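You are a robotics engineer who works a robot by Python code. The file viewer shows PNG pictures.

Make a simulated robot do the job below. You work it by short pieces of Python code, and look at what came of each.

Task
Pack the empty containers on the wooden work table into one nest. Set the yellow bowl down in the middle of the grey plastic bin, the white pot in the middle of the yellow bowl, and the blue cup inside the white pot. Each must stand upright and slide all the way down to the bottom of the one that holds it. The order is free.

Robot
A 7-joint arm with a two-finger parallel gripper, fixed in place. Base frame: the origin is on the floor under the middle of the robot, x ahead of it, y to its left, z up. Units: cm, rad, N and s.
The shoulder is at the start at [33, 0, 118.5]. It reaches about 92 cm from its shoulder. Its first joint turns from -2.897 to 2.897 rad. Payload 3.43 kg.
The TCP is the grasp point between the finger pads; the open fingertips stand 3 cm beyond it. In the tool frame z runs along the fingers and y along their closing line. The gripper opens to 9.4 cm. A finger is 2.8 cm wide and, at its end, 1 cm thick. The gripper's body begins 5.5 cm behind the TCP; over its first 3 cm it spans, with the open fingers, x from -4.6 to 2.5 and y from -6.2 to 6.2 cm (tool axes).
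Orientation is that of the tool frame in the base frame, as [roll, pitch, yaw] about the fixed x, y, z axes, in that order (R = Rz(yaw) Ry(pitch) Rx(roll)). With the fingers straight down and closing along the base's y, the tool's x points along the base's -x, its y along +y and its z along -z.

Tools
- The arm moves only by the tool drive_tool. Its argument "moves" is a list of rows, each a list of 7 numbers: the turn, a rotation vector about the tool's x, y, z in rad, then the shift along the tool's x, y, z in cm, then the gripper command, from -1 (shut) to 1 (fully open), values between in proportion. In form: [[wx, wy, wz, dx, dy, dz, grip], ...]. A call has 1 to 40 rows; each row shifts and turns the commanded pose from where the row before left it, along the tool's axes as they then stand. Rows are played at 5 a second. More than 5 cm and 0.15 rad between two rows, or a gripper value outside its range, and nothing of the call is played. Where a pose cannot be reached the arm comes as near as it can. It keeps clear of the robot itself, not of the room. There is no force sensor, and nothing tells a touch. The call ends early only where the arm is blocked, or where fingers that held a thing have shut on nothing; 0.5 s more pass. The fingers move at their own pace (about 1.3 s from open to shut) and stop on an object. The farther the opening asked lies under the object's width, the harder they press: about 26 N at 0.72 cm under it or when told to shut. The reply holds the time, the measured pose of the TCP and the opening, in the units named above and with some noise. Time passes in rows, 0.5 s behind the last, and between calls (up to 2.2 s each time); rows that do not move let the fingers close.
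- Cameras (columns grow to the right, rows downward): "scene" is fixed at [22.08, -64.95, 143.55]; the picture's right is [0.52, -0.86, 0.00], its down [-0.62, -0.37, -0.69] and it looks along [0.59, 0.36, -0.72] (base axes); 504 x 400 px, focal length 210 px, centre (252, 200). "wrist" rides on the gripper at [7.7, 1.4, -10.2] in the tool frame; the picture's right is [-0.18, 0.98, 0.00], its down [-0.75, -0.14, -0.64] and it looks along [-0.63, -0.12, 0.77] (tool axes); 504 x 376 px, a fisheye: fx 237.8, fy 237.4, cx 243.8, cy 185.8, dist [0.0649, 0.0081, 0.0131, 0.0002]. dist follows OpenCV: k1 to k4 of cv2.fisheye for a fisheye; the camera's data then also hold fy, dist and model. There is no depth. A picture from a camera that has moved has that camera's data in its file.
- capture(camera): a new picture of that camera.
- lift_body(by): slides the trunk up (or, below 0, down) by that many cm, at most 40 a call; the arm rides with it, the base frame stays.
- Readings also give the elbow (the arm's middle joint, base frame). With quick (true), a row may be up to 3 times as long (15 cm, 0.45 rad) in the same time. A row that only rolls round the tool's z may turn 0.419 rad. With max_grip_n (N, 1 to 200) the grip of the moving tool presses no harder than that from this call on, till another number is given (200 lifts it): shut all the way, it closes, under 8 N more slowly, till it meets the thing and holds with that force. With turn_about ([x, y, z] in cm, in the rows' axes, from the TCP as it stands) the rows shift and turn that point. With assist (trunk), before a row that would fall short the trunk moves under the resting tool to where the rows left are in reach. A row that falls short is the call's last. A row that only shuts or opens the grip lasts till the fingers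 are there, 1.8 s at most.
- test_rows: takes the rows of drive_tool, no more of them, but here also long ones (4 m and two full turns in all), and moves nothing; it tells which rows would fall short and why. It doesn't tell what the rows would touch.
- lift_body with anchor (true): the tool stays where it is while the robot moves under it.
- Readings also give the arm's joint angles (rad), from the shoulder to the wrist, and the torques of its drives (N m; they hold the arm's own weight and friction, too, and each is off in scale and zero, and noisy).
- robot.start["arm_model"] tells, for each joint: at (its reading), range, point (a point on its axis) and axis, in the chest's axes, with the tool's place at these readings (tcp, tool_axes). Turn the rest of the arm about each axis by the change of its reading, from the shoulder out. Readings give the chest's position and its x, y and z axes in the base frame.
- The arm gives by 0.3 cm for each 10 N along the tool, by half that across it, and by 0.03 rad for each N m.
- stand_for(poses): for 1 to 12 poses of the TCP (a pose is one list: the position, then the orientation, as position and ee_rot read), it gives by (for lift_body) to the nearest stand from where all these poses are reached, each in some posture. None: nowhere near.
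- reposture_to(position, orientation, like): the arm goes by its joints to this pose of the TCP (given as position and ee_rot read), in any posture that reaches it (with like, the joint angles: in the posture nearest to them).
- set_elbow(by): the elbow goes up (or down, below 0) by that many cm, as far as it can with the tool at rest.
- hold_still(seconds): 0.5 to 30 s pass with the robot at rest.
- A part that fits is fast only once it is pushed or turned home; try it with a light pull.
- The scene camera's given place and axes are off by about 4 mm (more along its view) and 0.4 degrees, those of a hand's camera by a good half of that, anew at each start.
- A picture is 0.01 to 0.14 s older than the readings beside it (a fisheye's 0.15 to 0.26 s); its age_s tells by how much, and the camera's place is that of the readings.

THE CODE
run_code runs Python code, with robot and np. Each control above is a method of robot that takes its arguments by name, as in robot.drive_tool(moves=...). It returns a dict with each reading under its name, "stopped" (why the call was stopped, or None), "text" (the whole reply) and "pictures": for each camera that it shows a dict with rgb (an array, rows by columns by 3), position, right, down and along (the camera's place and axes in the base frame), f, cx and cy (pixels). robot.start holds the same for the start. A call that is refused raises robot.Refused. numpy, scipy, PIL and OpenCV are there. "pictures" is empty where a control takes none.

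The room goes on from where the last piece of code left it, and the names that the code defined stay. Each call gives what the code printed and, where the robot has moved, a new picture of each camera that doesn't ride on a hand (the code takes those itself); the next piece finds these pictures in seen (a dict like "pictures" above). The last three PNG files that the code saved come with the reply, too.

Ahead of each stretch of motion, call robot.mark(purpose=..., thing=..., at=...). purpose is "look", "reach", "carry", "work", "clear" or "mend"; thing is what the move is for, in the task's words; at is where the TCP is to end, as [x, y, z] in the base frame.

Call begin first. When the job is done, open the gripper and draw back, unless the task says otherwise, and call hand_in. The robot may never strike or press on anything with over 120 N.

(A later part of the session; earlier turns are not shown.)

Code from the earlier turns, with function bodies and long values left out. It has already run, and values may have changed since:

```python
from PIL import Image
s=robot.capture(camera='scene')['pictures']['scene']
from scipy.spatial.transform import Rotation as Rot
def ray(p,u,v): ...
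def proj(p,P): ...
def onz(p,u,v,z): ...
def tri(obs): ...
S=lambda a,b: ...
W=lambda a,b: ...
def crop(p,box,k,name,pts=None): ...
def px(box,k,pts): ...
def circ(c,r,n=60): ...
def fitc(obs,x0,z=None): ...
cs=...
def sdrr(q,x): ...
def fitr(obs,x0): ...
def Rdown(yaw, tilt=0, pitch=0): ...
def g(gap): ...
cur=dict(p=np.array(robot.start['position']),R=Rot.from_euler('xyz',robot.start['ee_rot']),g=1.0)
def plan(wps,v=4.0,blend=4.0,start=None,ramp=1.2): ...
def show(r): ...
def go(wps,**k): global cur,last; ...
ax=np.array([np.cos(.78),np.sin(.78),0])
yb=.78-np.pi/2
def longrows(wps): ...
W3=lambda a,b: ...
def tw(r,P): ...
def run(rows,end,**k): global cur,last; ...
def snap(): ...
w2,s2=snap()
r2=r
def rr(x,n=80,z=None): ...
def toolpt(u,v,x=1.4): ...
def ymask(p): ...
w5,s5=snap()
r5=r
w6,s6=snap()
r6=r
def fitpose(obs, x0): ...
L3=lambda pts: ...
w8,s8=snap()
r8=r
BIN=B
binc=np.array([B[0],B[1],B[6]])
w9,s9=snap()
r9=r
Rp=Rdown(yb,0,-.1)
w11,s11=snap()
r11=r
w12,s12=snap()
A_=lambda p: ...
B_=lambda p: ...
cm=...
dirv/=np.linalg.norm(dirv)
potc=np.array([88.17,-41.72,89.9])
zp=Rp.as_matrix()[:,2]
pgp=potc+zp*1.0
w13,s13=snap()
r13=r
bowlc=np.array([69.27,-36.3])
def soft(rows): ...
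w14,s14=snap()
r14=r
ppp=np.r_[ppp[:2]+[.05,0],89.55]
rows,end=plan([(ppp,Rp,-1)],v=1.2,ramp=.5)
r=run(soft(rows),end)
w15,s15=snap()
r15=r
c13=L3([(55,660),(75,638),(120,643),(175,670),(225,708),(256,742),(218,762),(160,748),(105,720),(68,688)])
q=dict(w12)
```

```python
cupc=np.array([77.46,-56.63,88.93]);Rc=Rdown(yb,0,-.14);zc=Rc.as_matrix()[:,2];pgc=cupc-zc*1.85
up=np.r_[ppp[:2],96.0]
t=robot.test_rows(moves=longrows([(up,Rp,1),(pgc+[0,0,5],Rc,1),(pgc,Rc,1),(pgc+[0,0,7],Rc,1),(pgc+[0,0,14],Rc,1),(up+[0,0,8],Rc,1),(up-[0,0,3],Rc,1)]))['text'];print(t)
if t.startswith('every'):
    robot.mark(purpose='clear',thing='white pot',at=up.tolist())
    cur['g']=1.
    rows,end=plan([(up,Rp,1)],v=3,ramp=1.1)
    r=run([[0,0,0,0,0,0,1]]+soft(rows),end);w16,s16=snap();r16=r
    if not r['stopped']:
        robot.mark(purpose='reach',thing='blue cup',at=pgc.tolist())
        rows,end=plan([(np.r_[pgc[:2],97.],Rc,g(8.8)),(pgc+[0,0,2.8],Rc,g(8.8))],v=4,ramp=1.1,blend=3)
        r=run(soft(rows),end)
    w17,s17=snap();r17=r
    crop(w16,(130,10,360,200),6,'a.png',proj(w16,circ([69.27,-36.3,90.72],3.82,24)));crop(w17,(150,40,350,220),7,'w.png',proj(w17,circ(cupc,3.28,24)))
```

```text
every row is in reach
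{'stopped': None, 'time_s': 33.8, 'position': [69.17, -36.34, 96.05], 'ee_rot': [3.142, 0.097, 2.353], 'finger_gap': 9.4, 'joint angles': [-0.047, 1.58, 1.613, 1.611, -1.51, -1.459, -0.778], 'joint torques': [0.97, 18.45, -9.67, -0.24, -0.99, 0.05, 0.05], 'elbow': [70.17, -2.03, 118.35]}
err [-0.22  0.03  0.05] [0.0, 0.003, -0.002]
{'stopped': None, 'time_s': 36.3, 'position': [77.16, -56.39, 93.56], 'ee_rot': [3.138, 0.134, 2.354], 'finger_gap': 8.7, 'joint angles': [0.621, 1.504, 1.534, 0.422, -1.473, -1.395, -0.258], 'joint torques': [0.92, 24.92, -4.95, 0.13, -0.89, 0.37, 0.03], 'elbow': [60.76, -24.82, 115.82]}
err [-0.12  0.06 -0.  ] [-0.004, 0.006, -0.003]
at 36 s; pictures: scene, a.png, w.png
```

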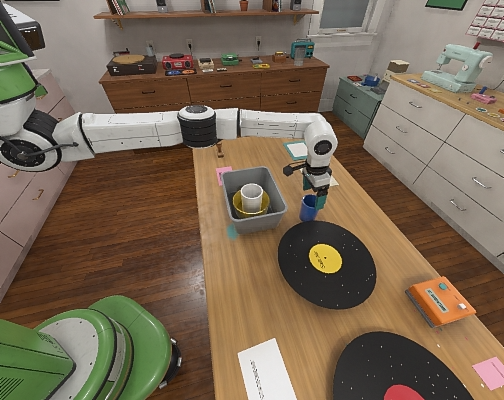

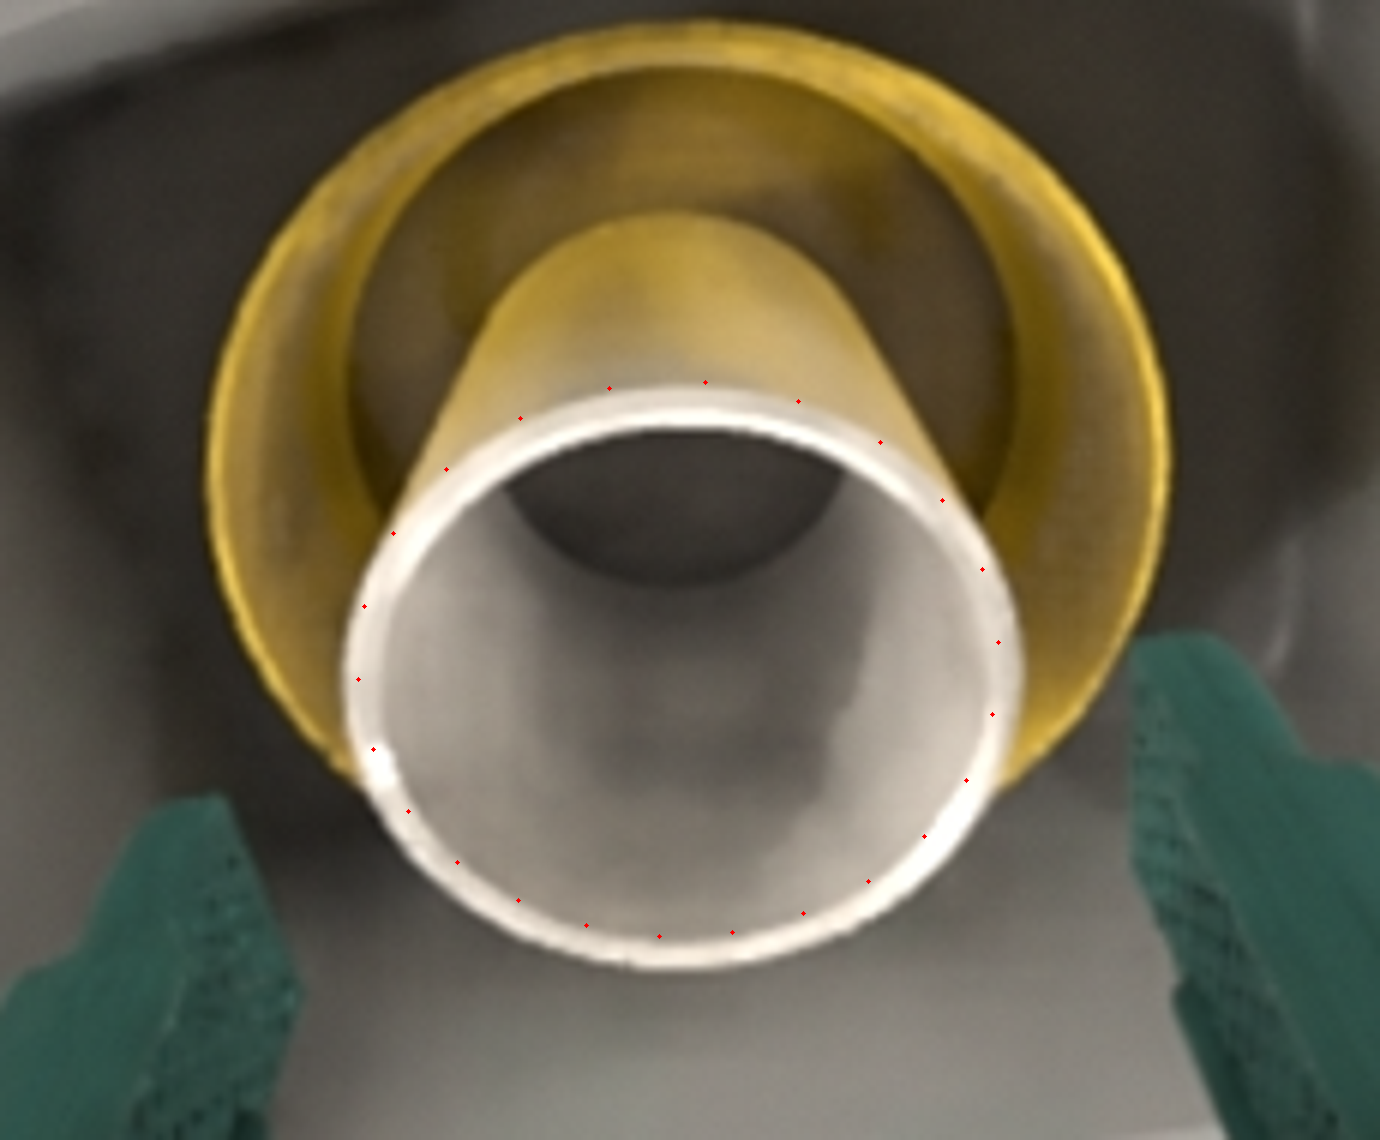

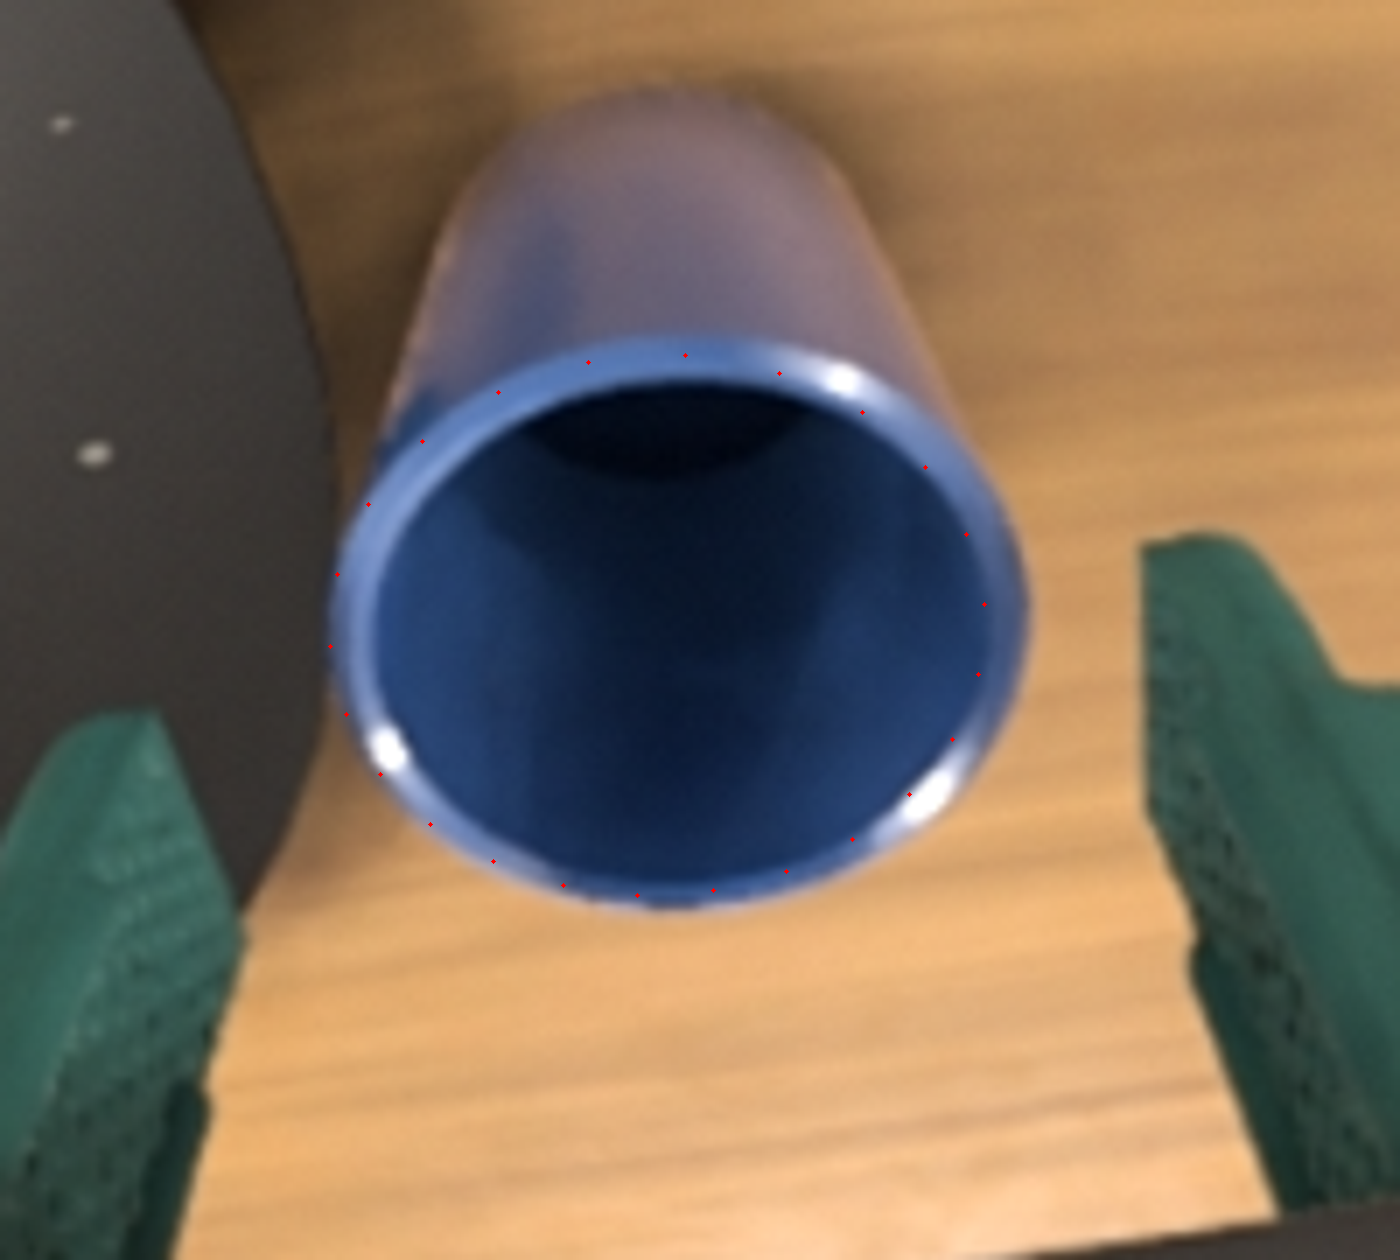

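```python
c17=px((150,40),7,[(690,358),(843,380),(960,475),(1008,600),(985,720),(930,797),(800,873),(670,895),(530,868),(430,803),(385,750),(352,630),(385,505),(470,417),(580,370)])
print(fitc([(w17,c17)],[77,-56,3,89],88.93),fitc([(w17,c17),(s,cs),(w13,c13)],[77,-56,3,89]))
cupc=cupc+ax*.12;pgc=cupc-zc*1.8
robot.mark(purpose='reach',thing='blue cup',at=pgc.tolist())
rows,end=plan([(pgc,Rc,g(8.8))],v=1.5,ramp=.7)
r=run(rows+[[0,0,0,0,0,0,-1]],end);w18,s18=snap();r18=r
potn=np.array([69.3,-36.33,90.72])
if 6.4<r['finger_gap']<7.3:
    robot.mark(purpose='carry',thing='blue cup',at=(potn+[0,0,3.4]).tolist())
    rows,end=plan([(pgc+[0,0,2.5],Rc,-1)],v=1.0,ramp=.45)
    r=run(soft(rows),end)
w19,s19=snap();r19=r
crop(w18,(150,40,350,230),6,'a.png',proj(w18,circ(cupc,3.28,24)));crop(w19,(150,40,350,230),6,'b.png',proj(w18,circ(cupc,3.28,24)))
```

```text
(array([ 77.65, -56.49,   3.29]), np.float64(0.023169018056706486)) (array([ 77.57, -56.57,   3.25,  88.93]), np.float64(0.12577382494118708))
{'stopped': None, 'time_s': 39.0, 'position': [77.28, -56.33, 90.7], 'ee_rot': [-3.141, 0.142, 2.353], 'finger_gap': 6.96, 'joint angles': [0.628, 1.461, 1.525, 0.403, -1.45, -1.349, -0.248], 'joint torques': [1.5, 24.39, -4.8, 0.43, -1.09, 0.21, 0.0], 'elbow': [60.83, -24.72, 114.34]}
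err [-0.09  0.04 -0.01] [0.0, -0.002, -0.002]
{'stopped': None, 'time_s': 40.2, 'position': [77.3, -56.22, 93.27], 'ee_rot': [-3.141, 0.14, 2.353], 'finger_gap': 6.96, 'joint angles': [0.618, 1.492, 1.51, 0.428, -1.445, -1.389, -0.26], 'joint torques': [0.98, 26.59, -5.27, 0.57, -1.03, 0.24, -0.03], 'elbow': [60.87, -24.41, 115.47]}
err [-0.07  0.15  0.06] [0.0, -0.0, -0.002]
at 40 s; pictures: scene, a.png, b.png
```

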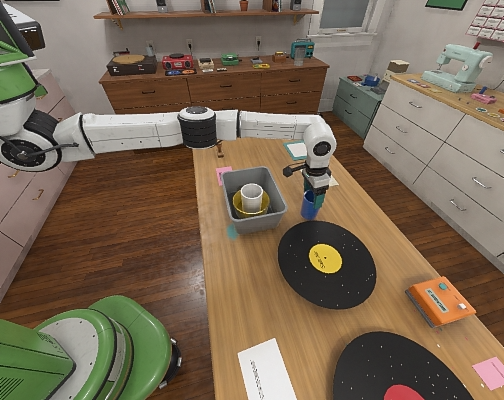

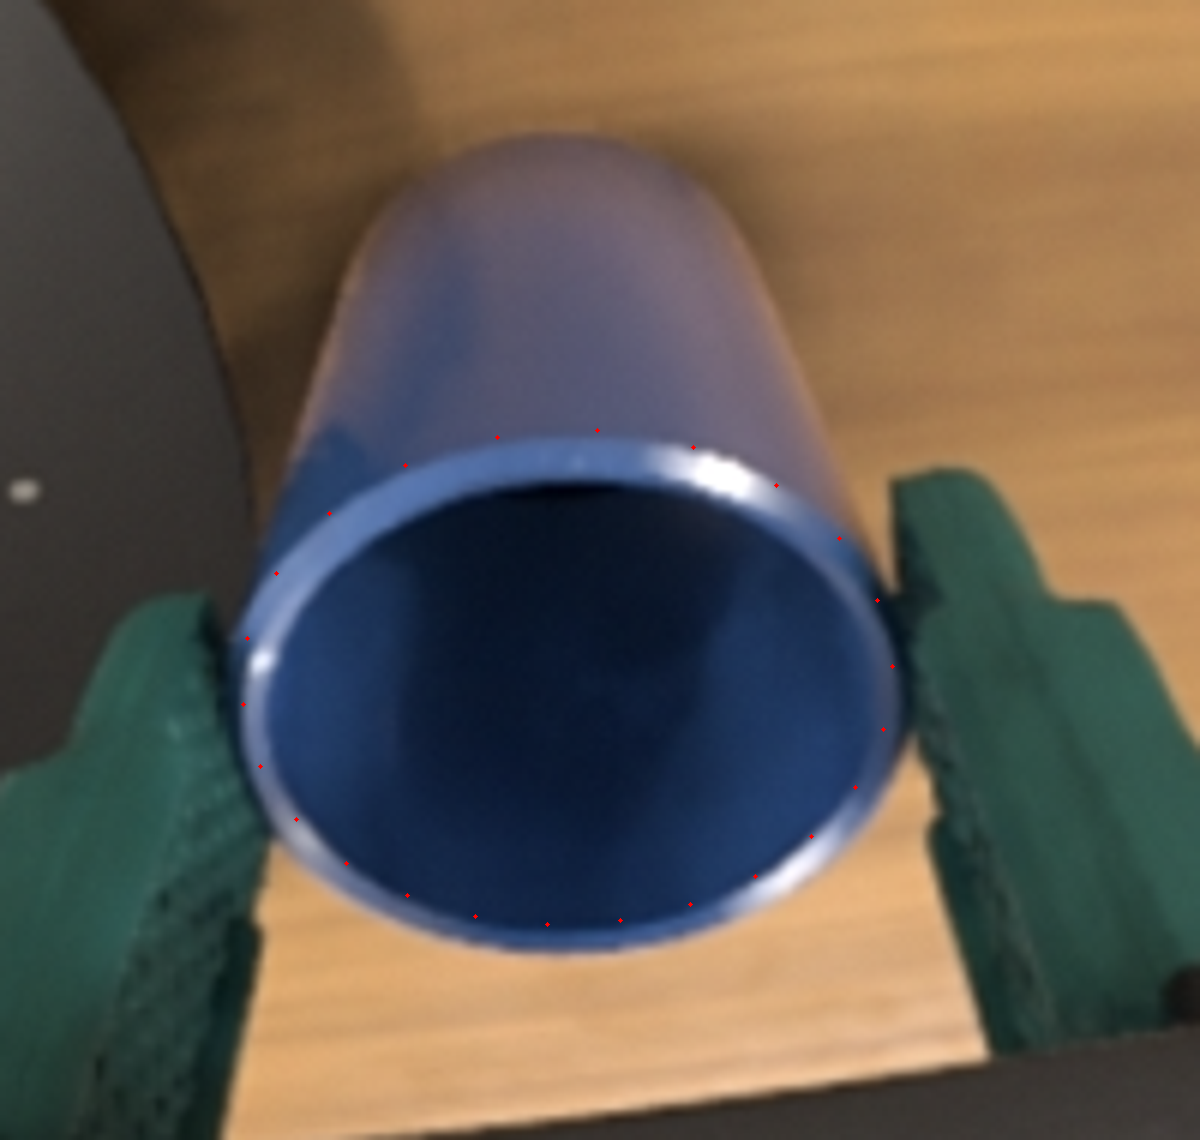

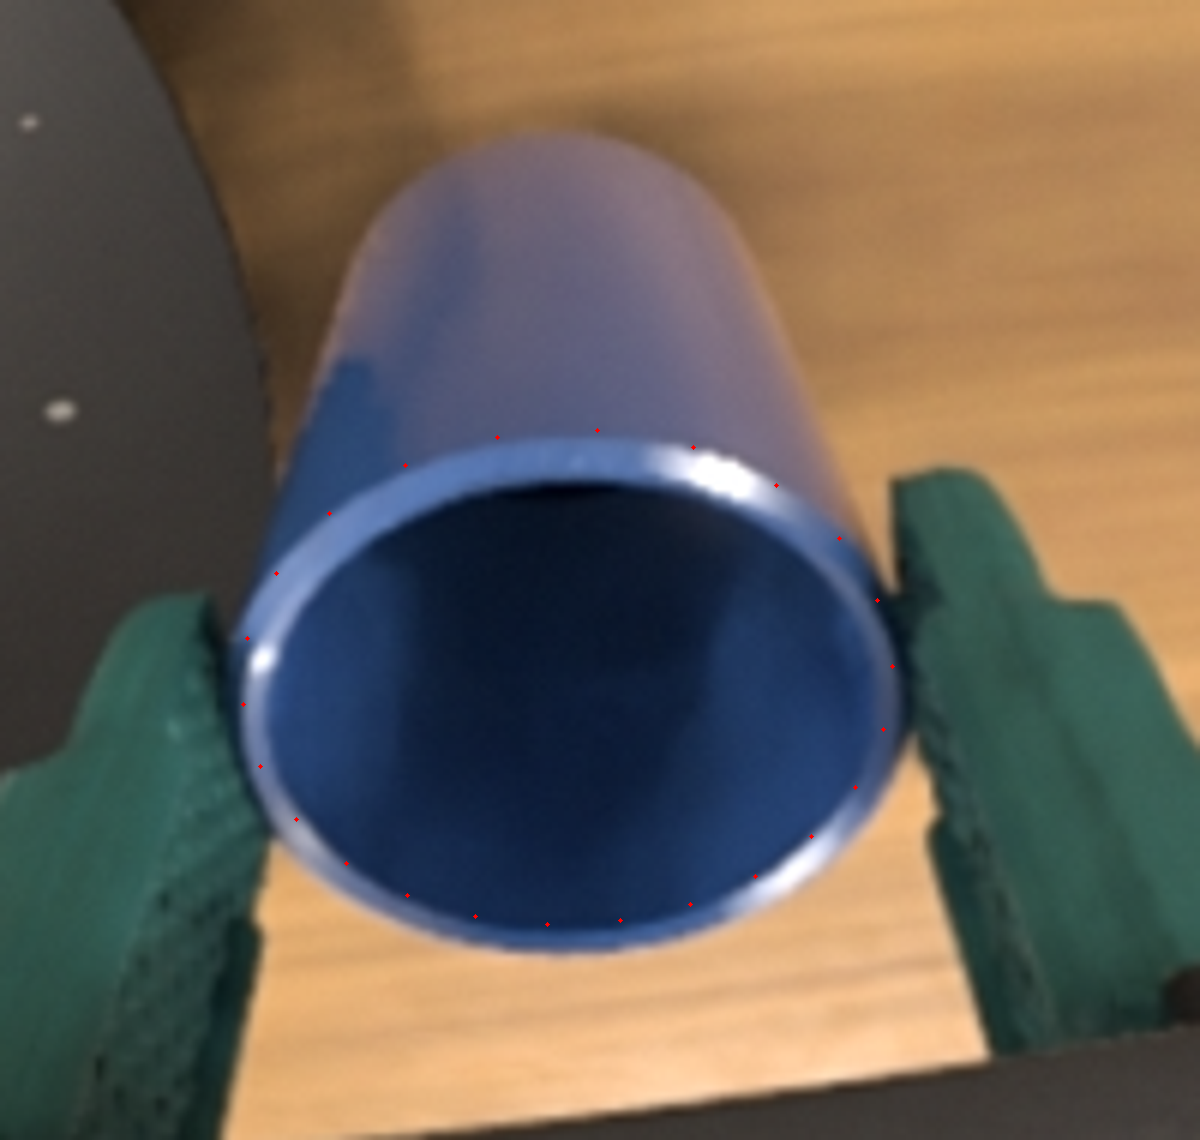

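```python
def camat(p,R):
    # wrist camera at a given tool pose, from the mean mount of earlier pictures
    q=dict(w19)
    prs=[(w2,r2),(w5,r5),(w6,r6),(w8,r8),(w9,r9),(w11,r11),(w13,r13),(w14,r14),(w15,r15),(w16,r16),(w17,r17),(w18,r18),(w19,r19)]
    for k in('right','down','along'): q[k]=R.apply(np.mean([Rot.from_euler('xyz',b['ee_rot']).inv().apply(a[k]) for a,b in prs],0))
    q['position']=p+R.apply(np.mean([Rot.from_euler('xyz',b['ee_rot']).inv().apply(a['position']-b['position']) for a,b in prs],0));return q
c19=px((150,40),6,[(578,460),(722,475),(830,555),(888,680),(865,790),(778,880),(660,930),(560,940),(430,920),(305,840),(255,740),(261,660),(330,555),(440,487)])
co_=fitc([(camat(np.zeros(3),Rc),c19)],[0,0,3,0],-1.78)[0];print('cup from TCP',co_)
p15=L3([(745,389),(830,402),(900,440),(945,495),(955,555),(930,615),(885,657),(625,683),(550,635),(515,560),(530,490),(580,435),(660,398)])
print('pot',fitc([(camat(ppp+[0,0,.12],Rp),p15)],[69,-36,3,0],90.72)[0])
p16=px((130,10),6,[(690,407),(830,437),(940,520),(1003,650),(990,765),(945,830),(830,918),(680,953),(530,922),(420,835),(380,765),(365,650),(410,545),(540,440)])
print('pot',fitc([(camat(up,Rp),p16)],[69,-36,3,0],90.72)[0])
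tgt=np.r_[np.array([69.38,-36.38])-co_[:2],102.6];print(tgt)
robot.mark(purpose='carry',thing='blue cup',at=[float(tgt[0]),float(tgt[1]),94.1])
rows,end=plan([(np.r_[pgc[:2],104.2],Rc,-1),(np.r_[tgt[:2],104.2],Rc,-1),(tgt,Rc,-1)],v=2.6,ramp=.55,blend=5)
r=run(soft(rows),end);w20,s20=snap();r20=r
crop(w20,(170,25,320,175),9,'a.png',proj(w20,circ(potn,3.82,24)));crop(s20,(205,135,305,235),11,'s.png')
```

```text
cup from TCP [ 0.44 -0.46  3.26]
pot [ 69.51 -36.56   3.82]
pot [ 69.6  -36.57   3.82]
[ 68.94 -35.92 102.6 ]
{'stopped': None, 'time_s': 44.2, 'position': [68.89, -35.85, 102.58], 'ee_rot': [-3.141, 0.142, 2.353], 'finger_gap': 6.96, 'joint angles': [-0.075, 1.648, 1.506, 1.662, -1.552, -1.529, -0.801], 'joint torques': [0.89, 18.23, -9.84, -1.05, -1.04, 0.15, 0.04], 'elbow': [70.03, -1.18, 121.53]}
err [-0.05  0.07 -0.02] [0.0, -0.002, -0.002]
at 44 s; pictures: scene, a.png, s.png
```

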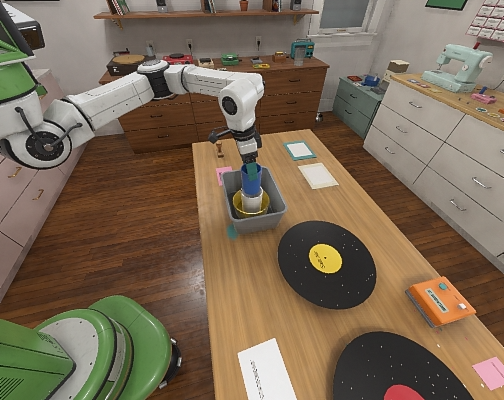

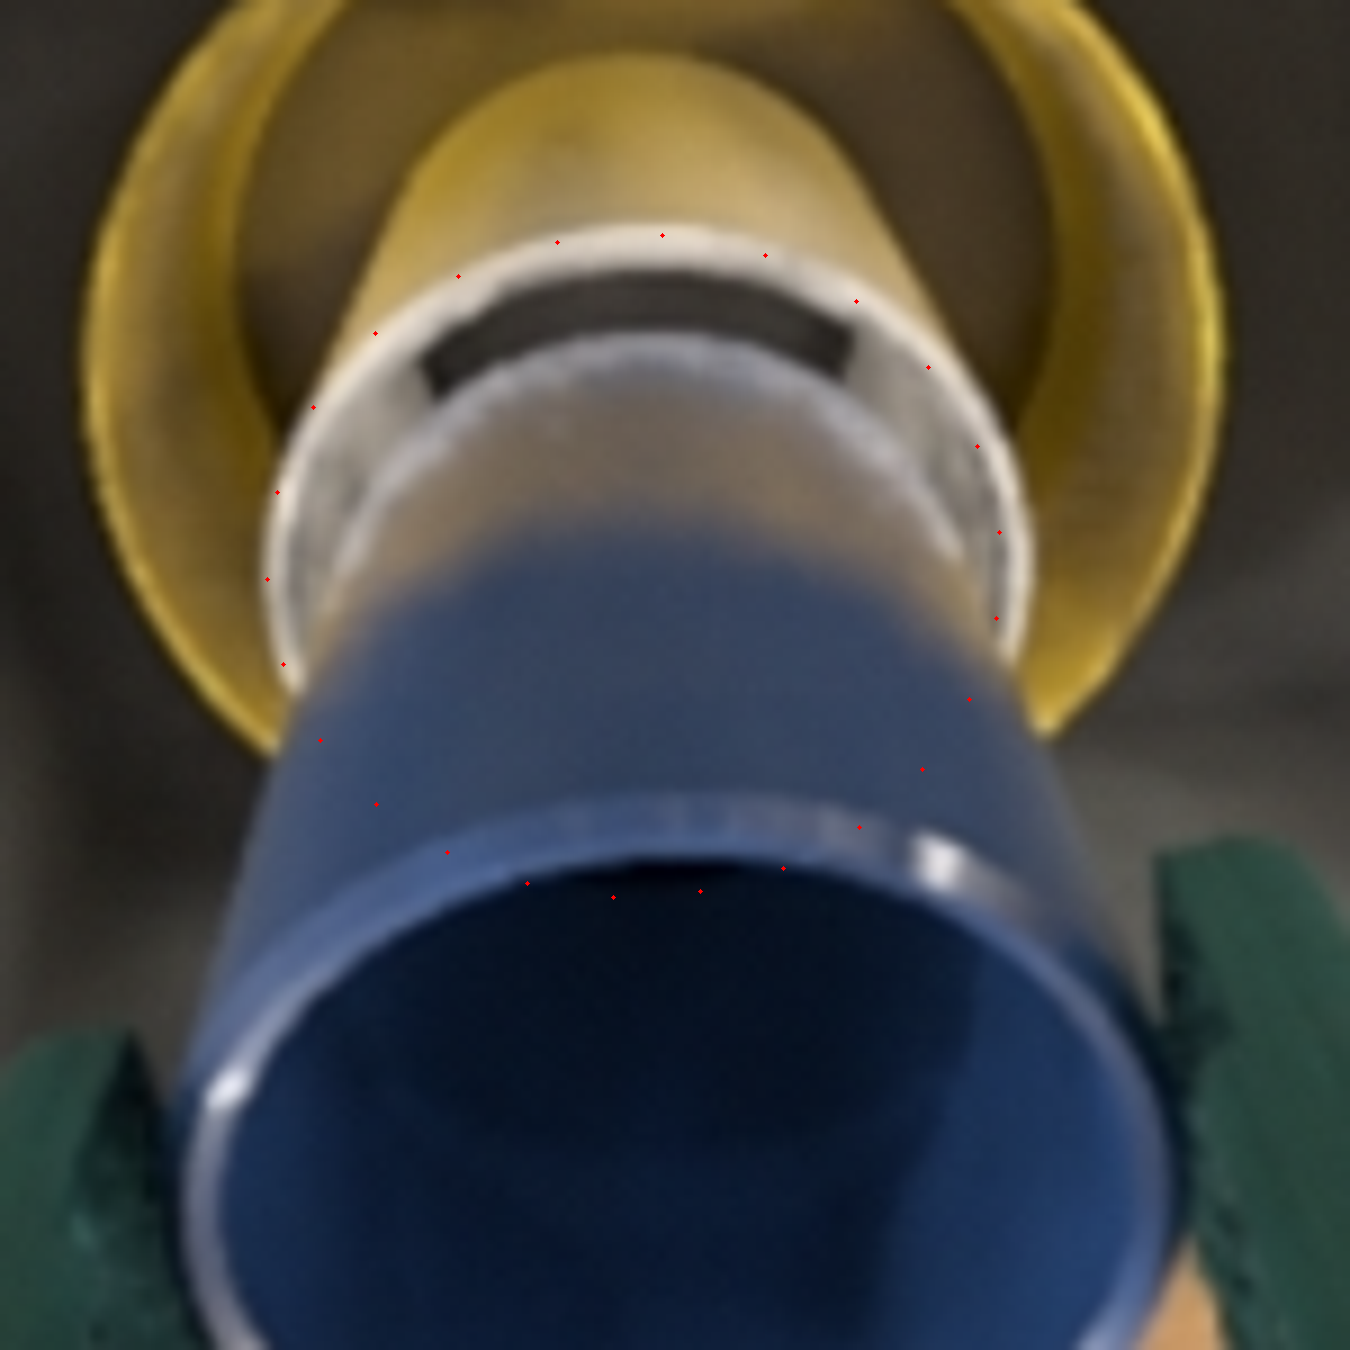

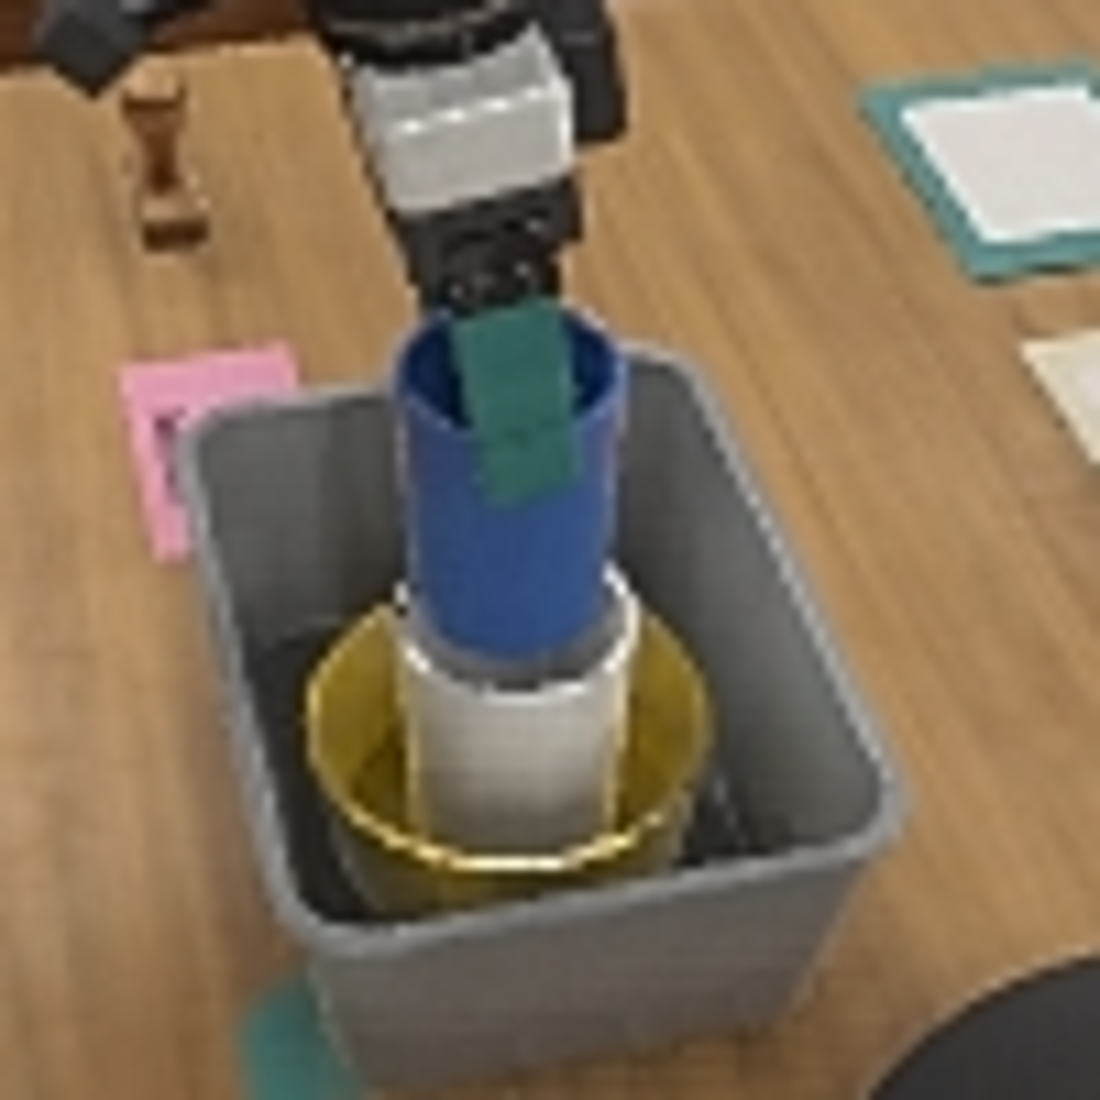

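```python
t2=tgt+[.19,-.22,0];fin=np.r_[t2[:2],94.05]
robot.mark(purpose='carry',thing='blue cup',at=fin.tolist())
rows,end=plan([(t2-[0,0,.7],Rc,-1),(fin,Rc,-1)],v=1.2,ramp=.4,blend=.3)
r=run(soft(rows),end);w21,s21=snap();r21=r
crop(w21,(130,10,360,230),6,'a.png');crop(s21,(205,135,305,235),11,'s.png')
```

```text
{'stopped': None, 'time_s': 46.6, 'position': [69.06, -36.04, 93.94], 'ee_rot': [-3.141, 0.142, 2.353], 'finger_gap': 6.96, 'joint angles': [-0.07, 1.532, 1.62, 1.658, -1.426, -1.428, -0.812], 'joint torques': [0.48, 18.23, -10.76, 0.33, -1.11, 0.25, 0.0], 'elbow': [70.11, -0.9, 116.26]}
err [-0.07  0.1  -0.11] [0.0, -0.002, -0.002]
at 47 s; pictures: scene, a.png, s.png
```

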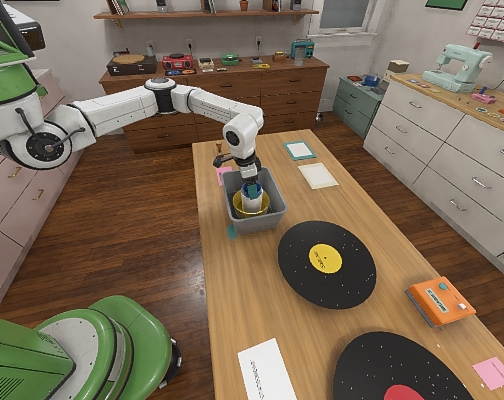

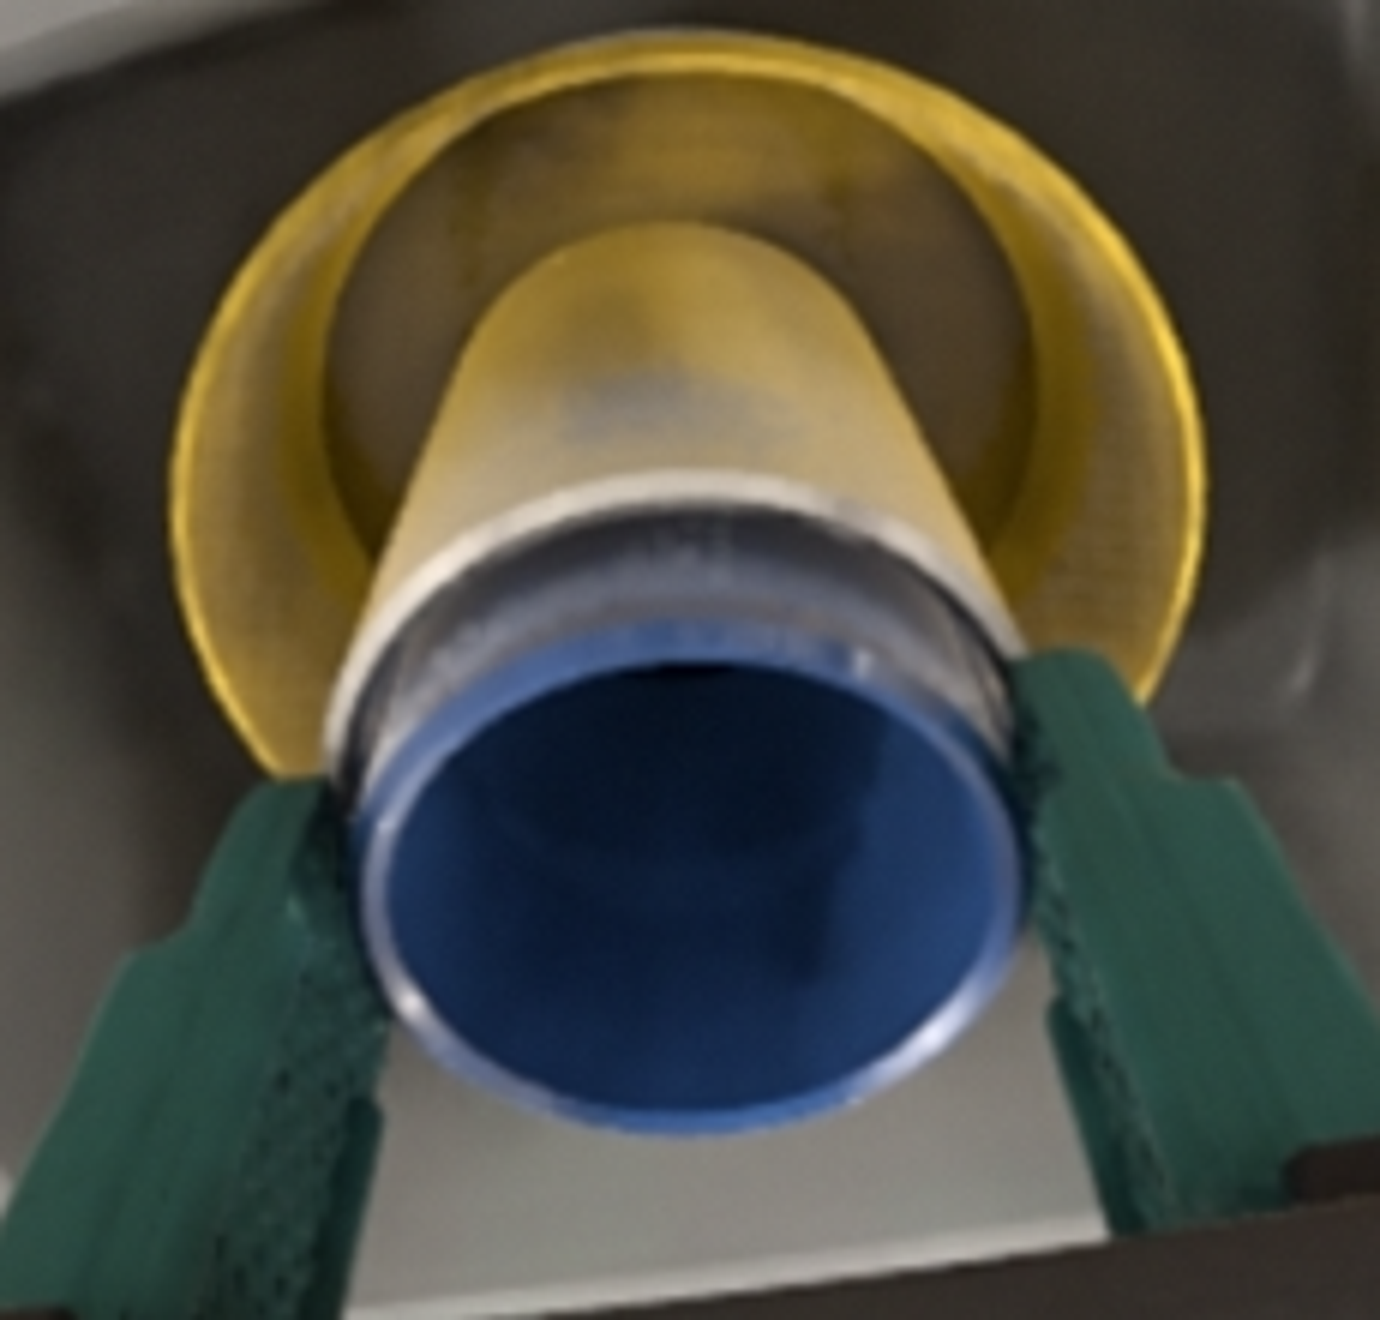

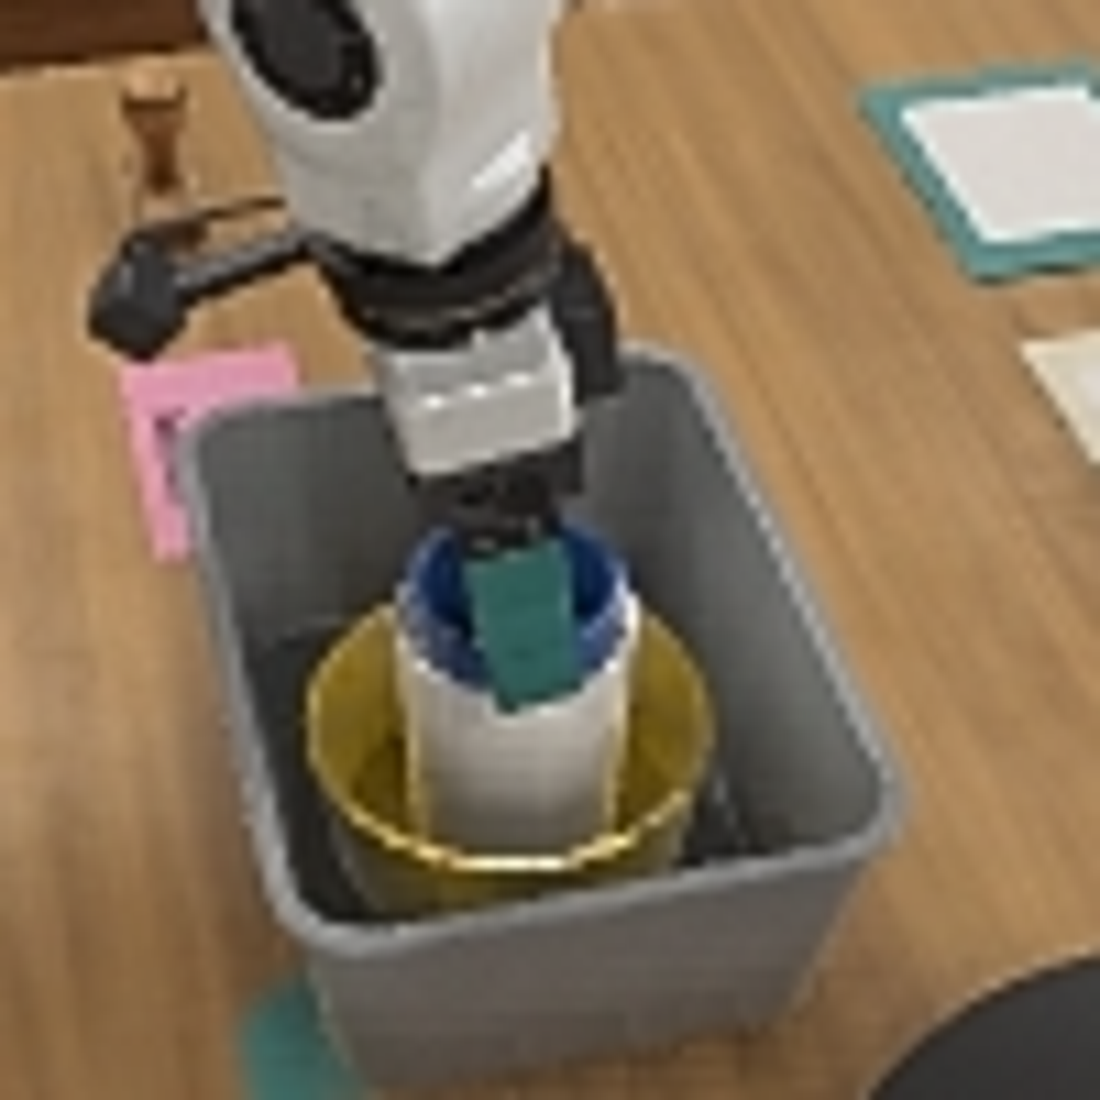

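```python
robot.mark(purpose='clear',thing='blue cup',at=fin.tolist())
r=run([[0,0,0,0,0,0,1]],cur);w22,s22=snap();r22=r
crop(w22,(170,70,320,200),9,'a.png');crop(s22,(205,135,305,235),11,'s.png')
```

```text
{'stopped': None, 'time_s': 47.6, 'position': [68.93, -36.06, 94.06], 'ee_rot': [-3.141, 0.142, 2.353], 'finger_gap': 9.39, 'joint angles': [-0.068, 1.534, 1.618, 1.656, -1.428, -1.429, -0.812], 'joint torques': [0.61, 17.57, -9.48, -0.16, -0.85, 0.26, -0.01], 'elbow': [70.11, -0.9, 116.26]}
err [-0.2   0.08  0.01] [0.0, -0.002, -0.002]
at 48 s; pictures: scene, a.png, s.png
```

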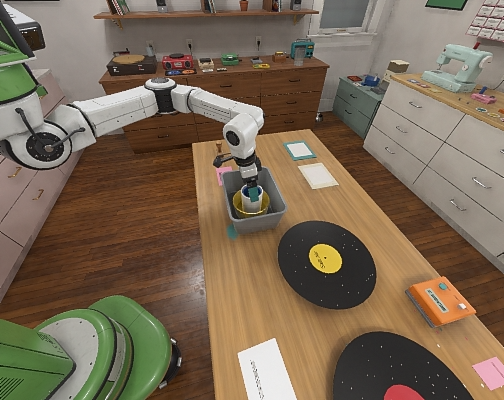

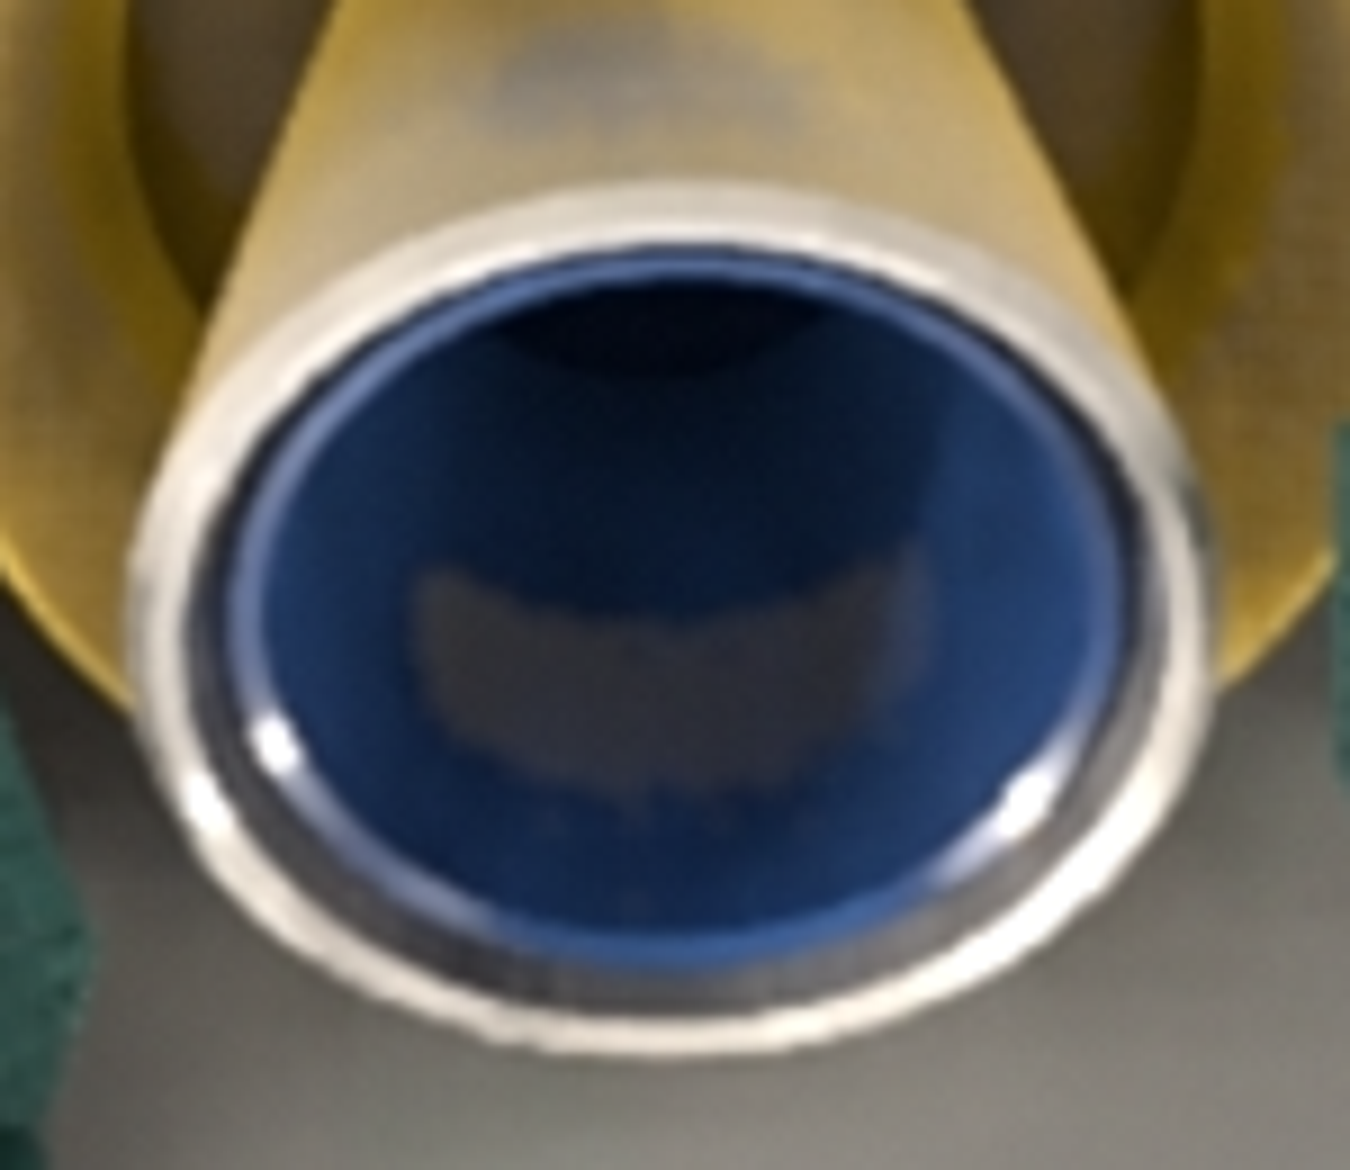

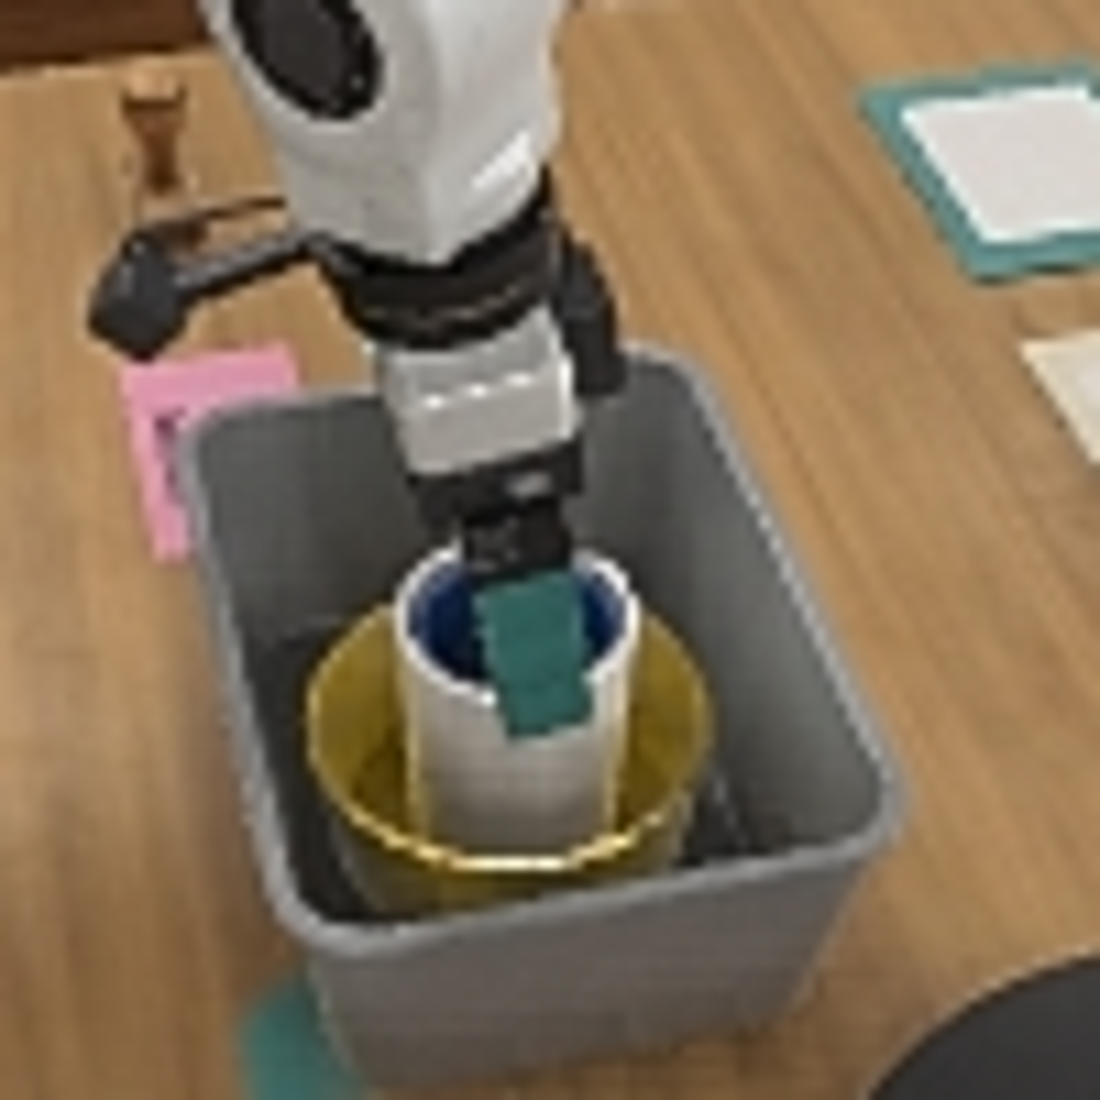

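```python
D_=lambda p:px((170,70),9,p)
cr=D_([(690,262),(900,298),(1040,420),(1105,590),(1027,800),(880,915),(680,950),(450,905),(275,742),(243,620),(300,450),(460,315)])
pr=D_([(690,215),(930,255),(1110,410),(1187,630),(1140,800),(950,980),(680,1037),(400,978),(203,805),(160,640),(225,450),(430,275)])
print('cup rim',fitpose([(w22,cr,3.27,0)],[69.5,-36.5,90.2,0,0]),'pot rim',fitpose([(w22,pr,3.82,0)],[69.5,-36.5,90.7,0,0]))
robot.mark(purpose='clear',thing='blue cup',at=(fin-zc*15).tolist())
rows,end=plan([(fin-zc*15,Rc,1)],v=4,ramp=1.1)
r=run(soft(rows),end);w23,s23=snap()
crop(w23,(0,0,504,376),3,'w.png',proj(w23,np.r_[rr(BIN),circ([*binc[:2],86.05],6.82,24)]))
a=[np.array(Image.fromarray(q['rgb']).crop((190,125,400,335)).resize((840,840),Image.BICUBIC)) for q in(s,s23)]
Image.fromarray(np.hstack(a)).save('a.png')
```

```text
cup rim (array([ 69.66, -36.51,  90.19,   0.  ,   0.01]), np.float64(0.38608030930381787)) pot rim (array([ 69.66, -36.52,  90.65,  -0.01,   0.02]), np.float64(0.4989340557431915))
{'stopped': None, 'time_s': 49.5, 'position': [67.58, -34.53, 108.95], 'ee_rot': [-3.141, 0.142, 2.353], 'finger_gap': 9.39, 'joint angles': [-0.099, 1.728, 1.414, 1.695, -1.644, -1.611, -0.822], 'joint torques': [0.82, 17.56, -9.31, -1.16, -0.93, 0.11, -0.08], 'elbow': [69.58, 0.02, 124.81]}
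err [-0.08  0.12  0.05] [0.0, -0.002, -0.002]
at 50 s; pictures: scene, w.png, a.png
```

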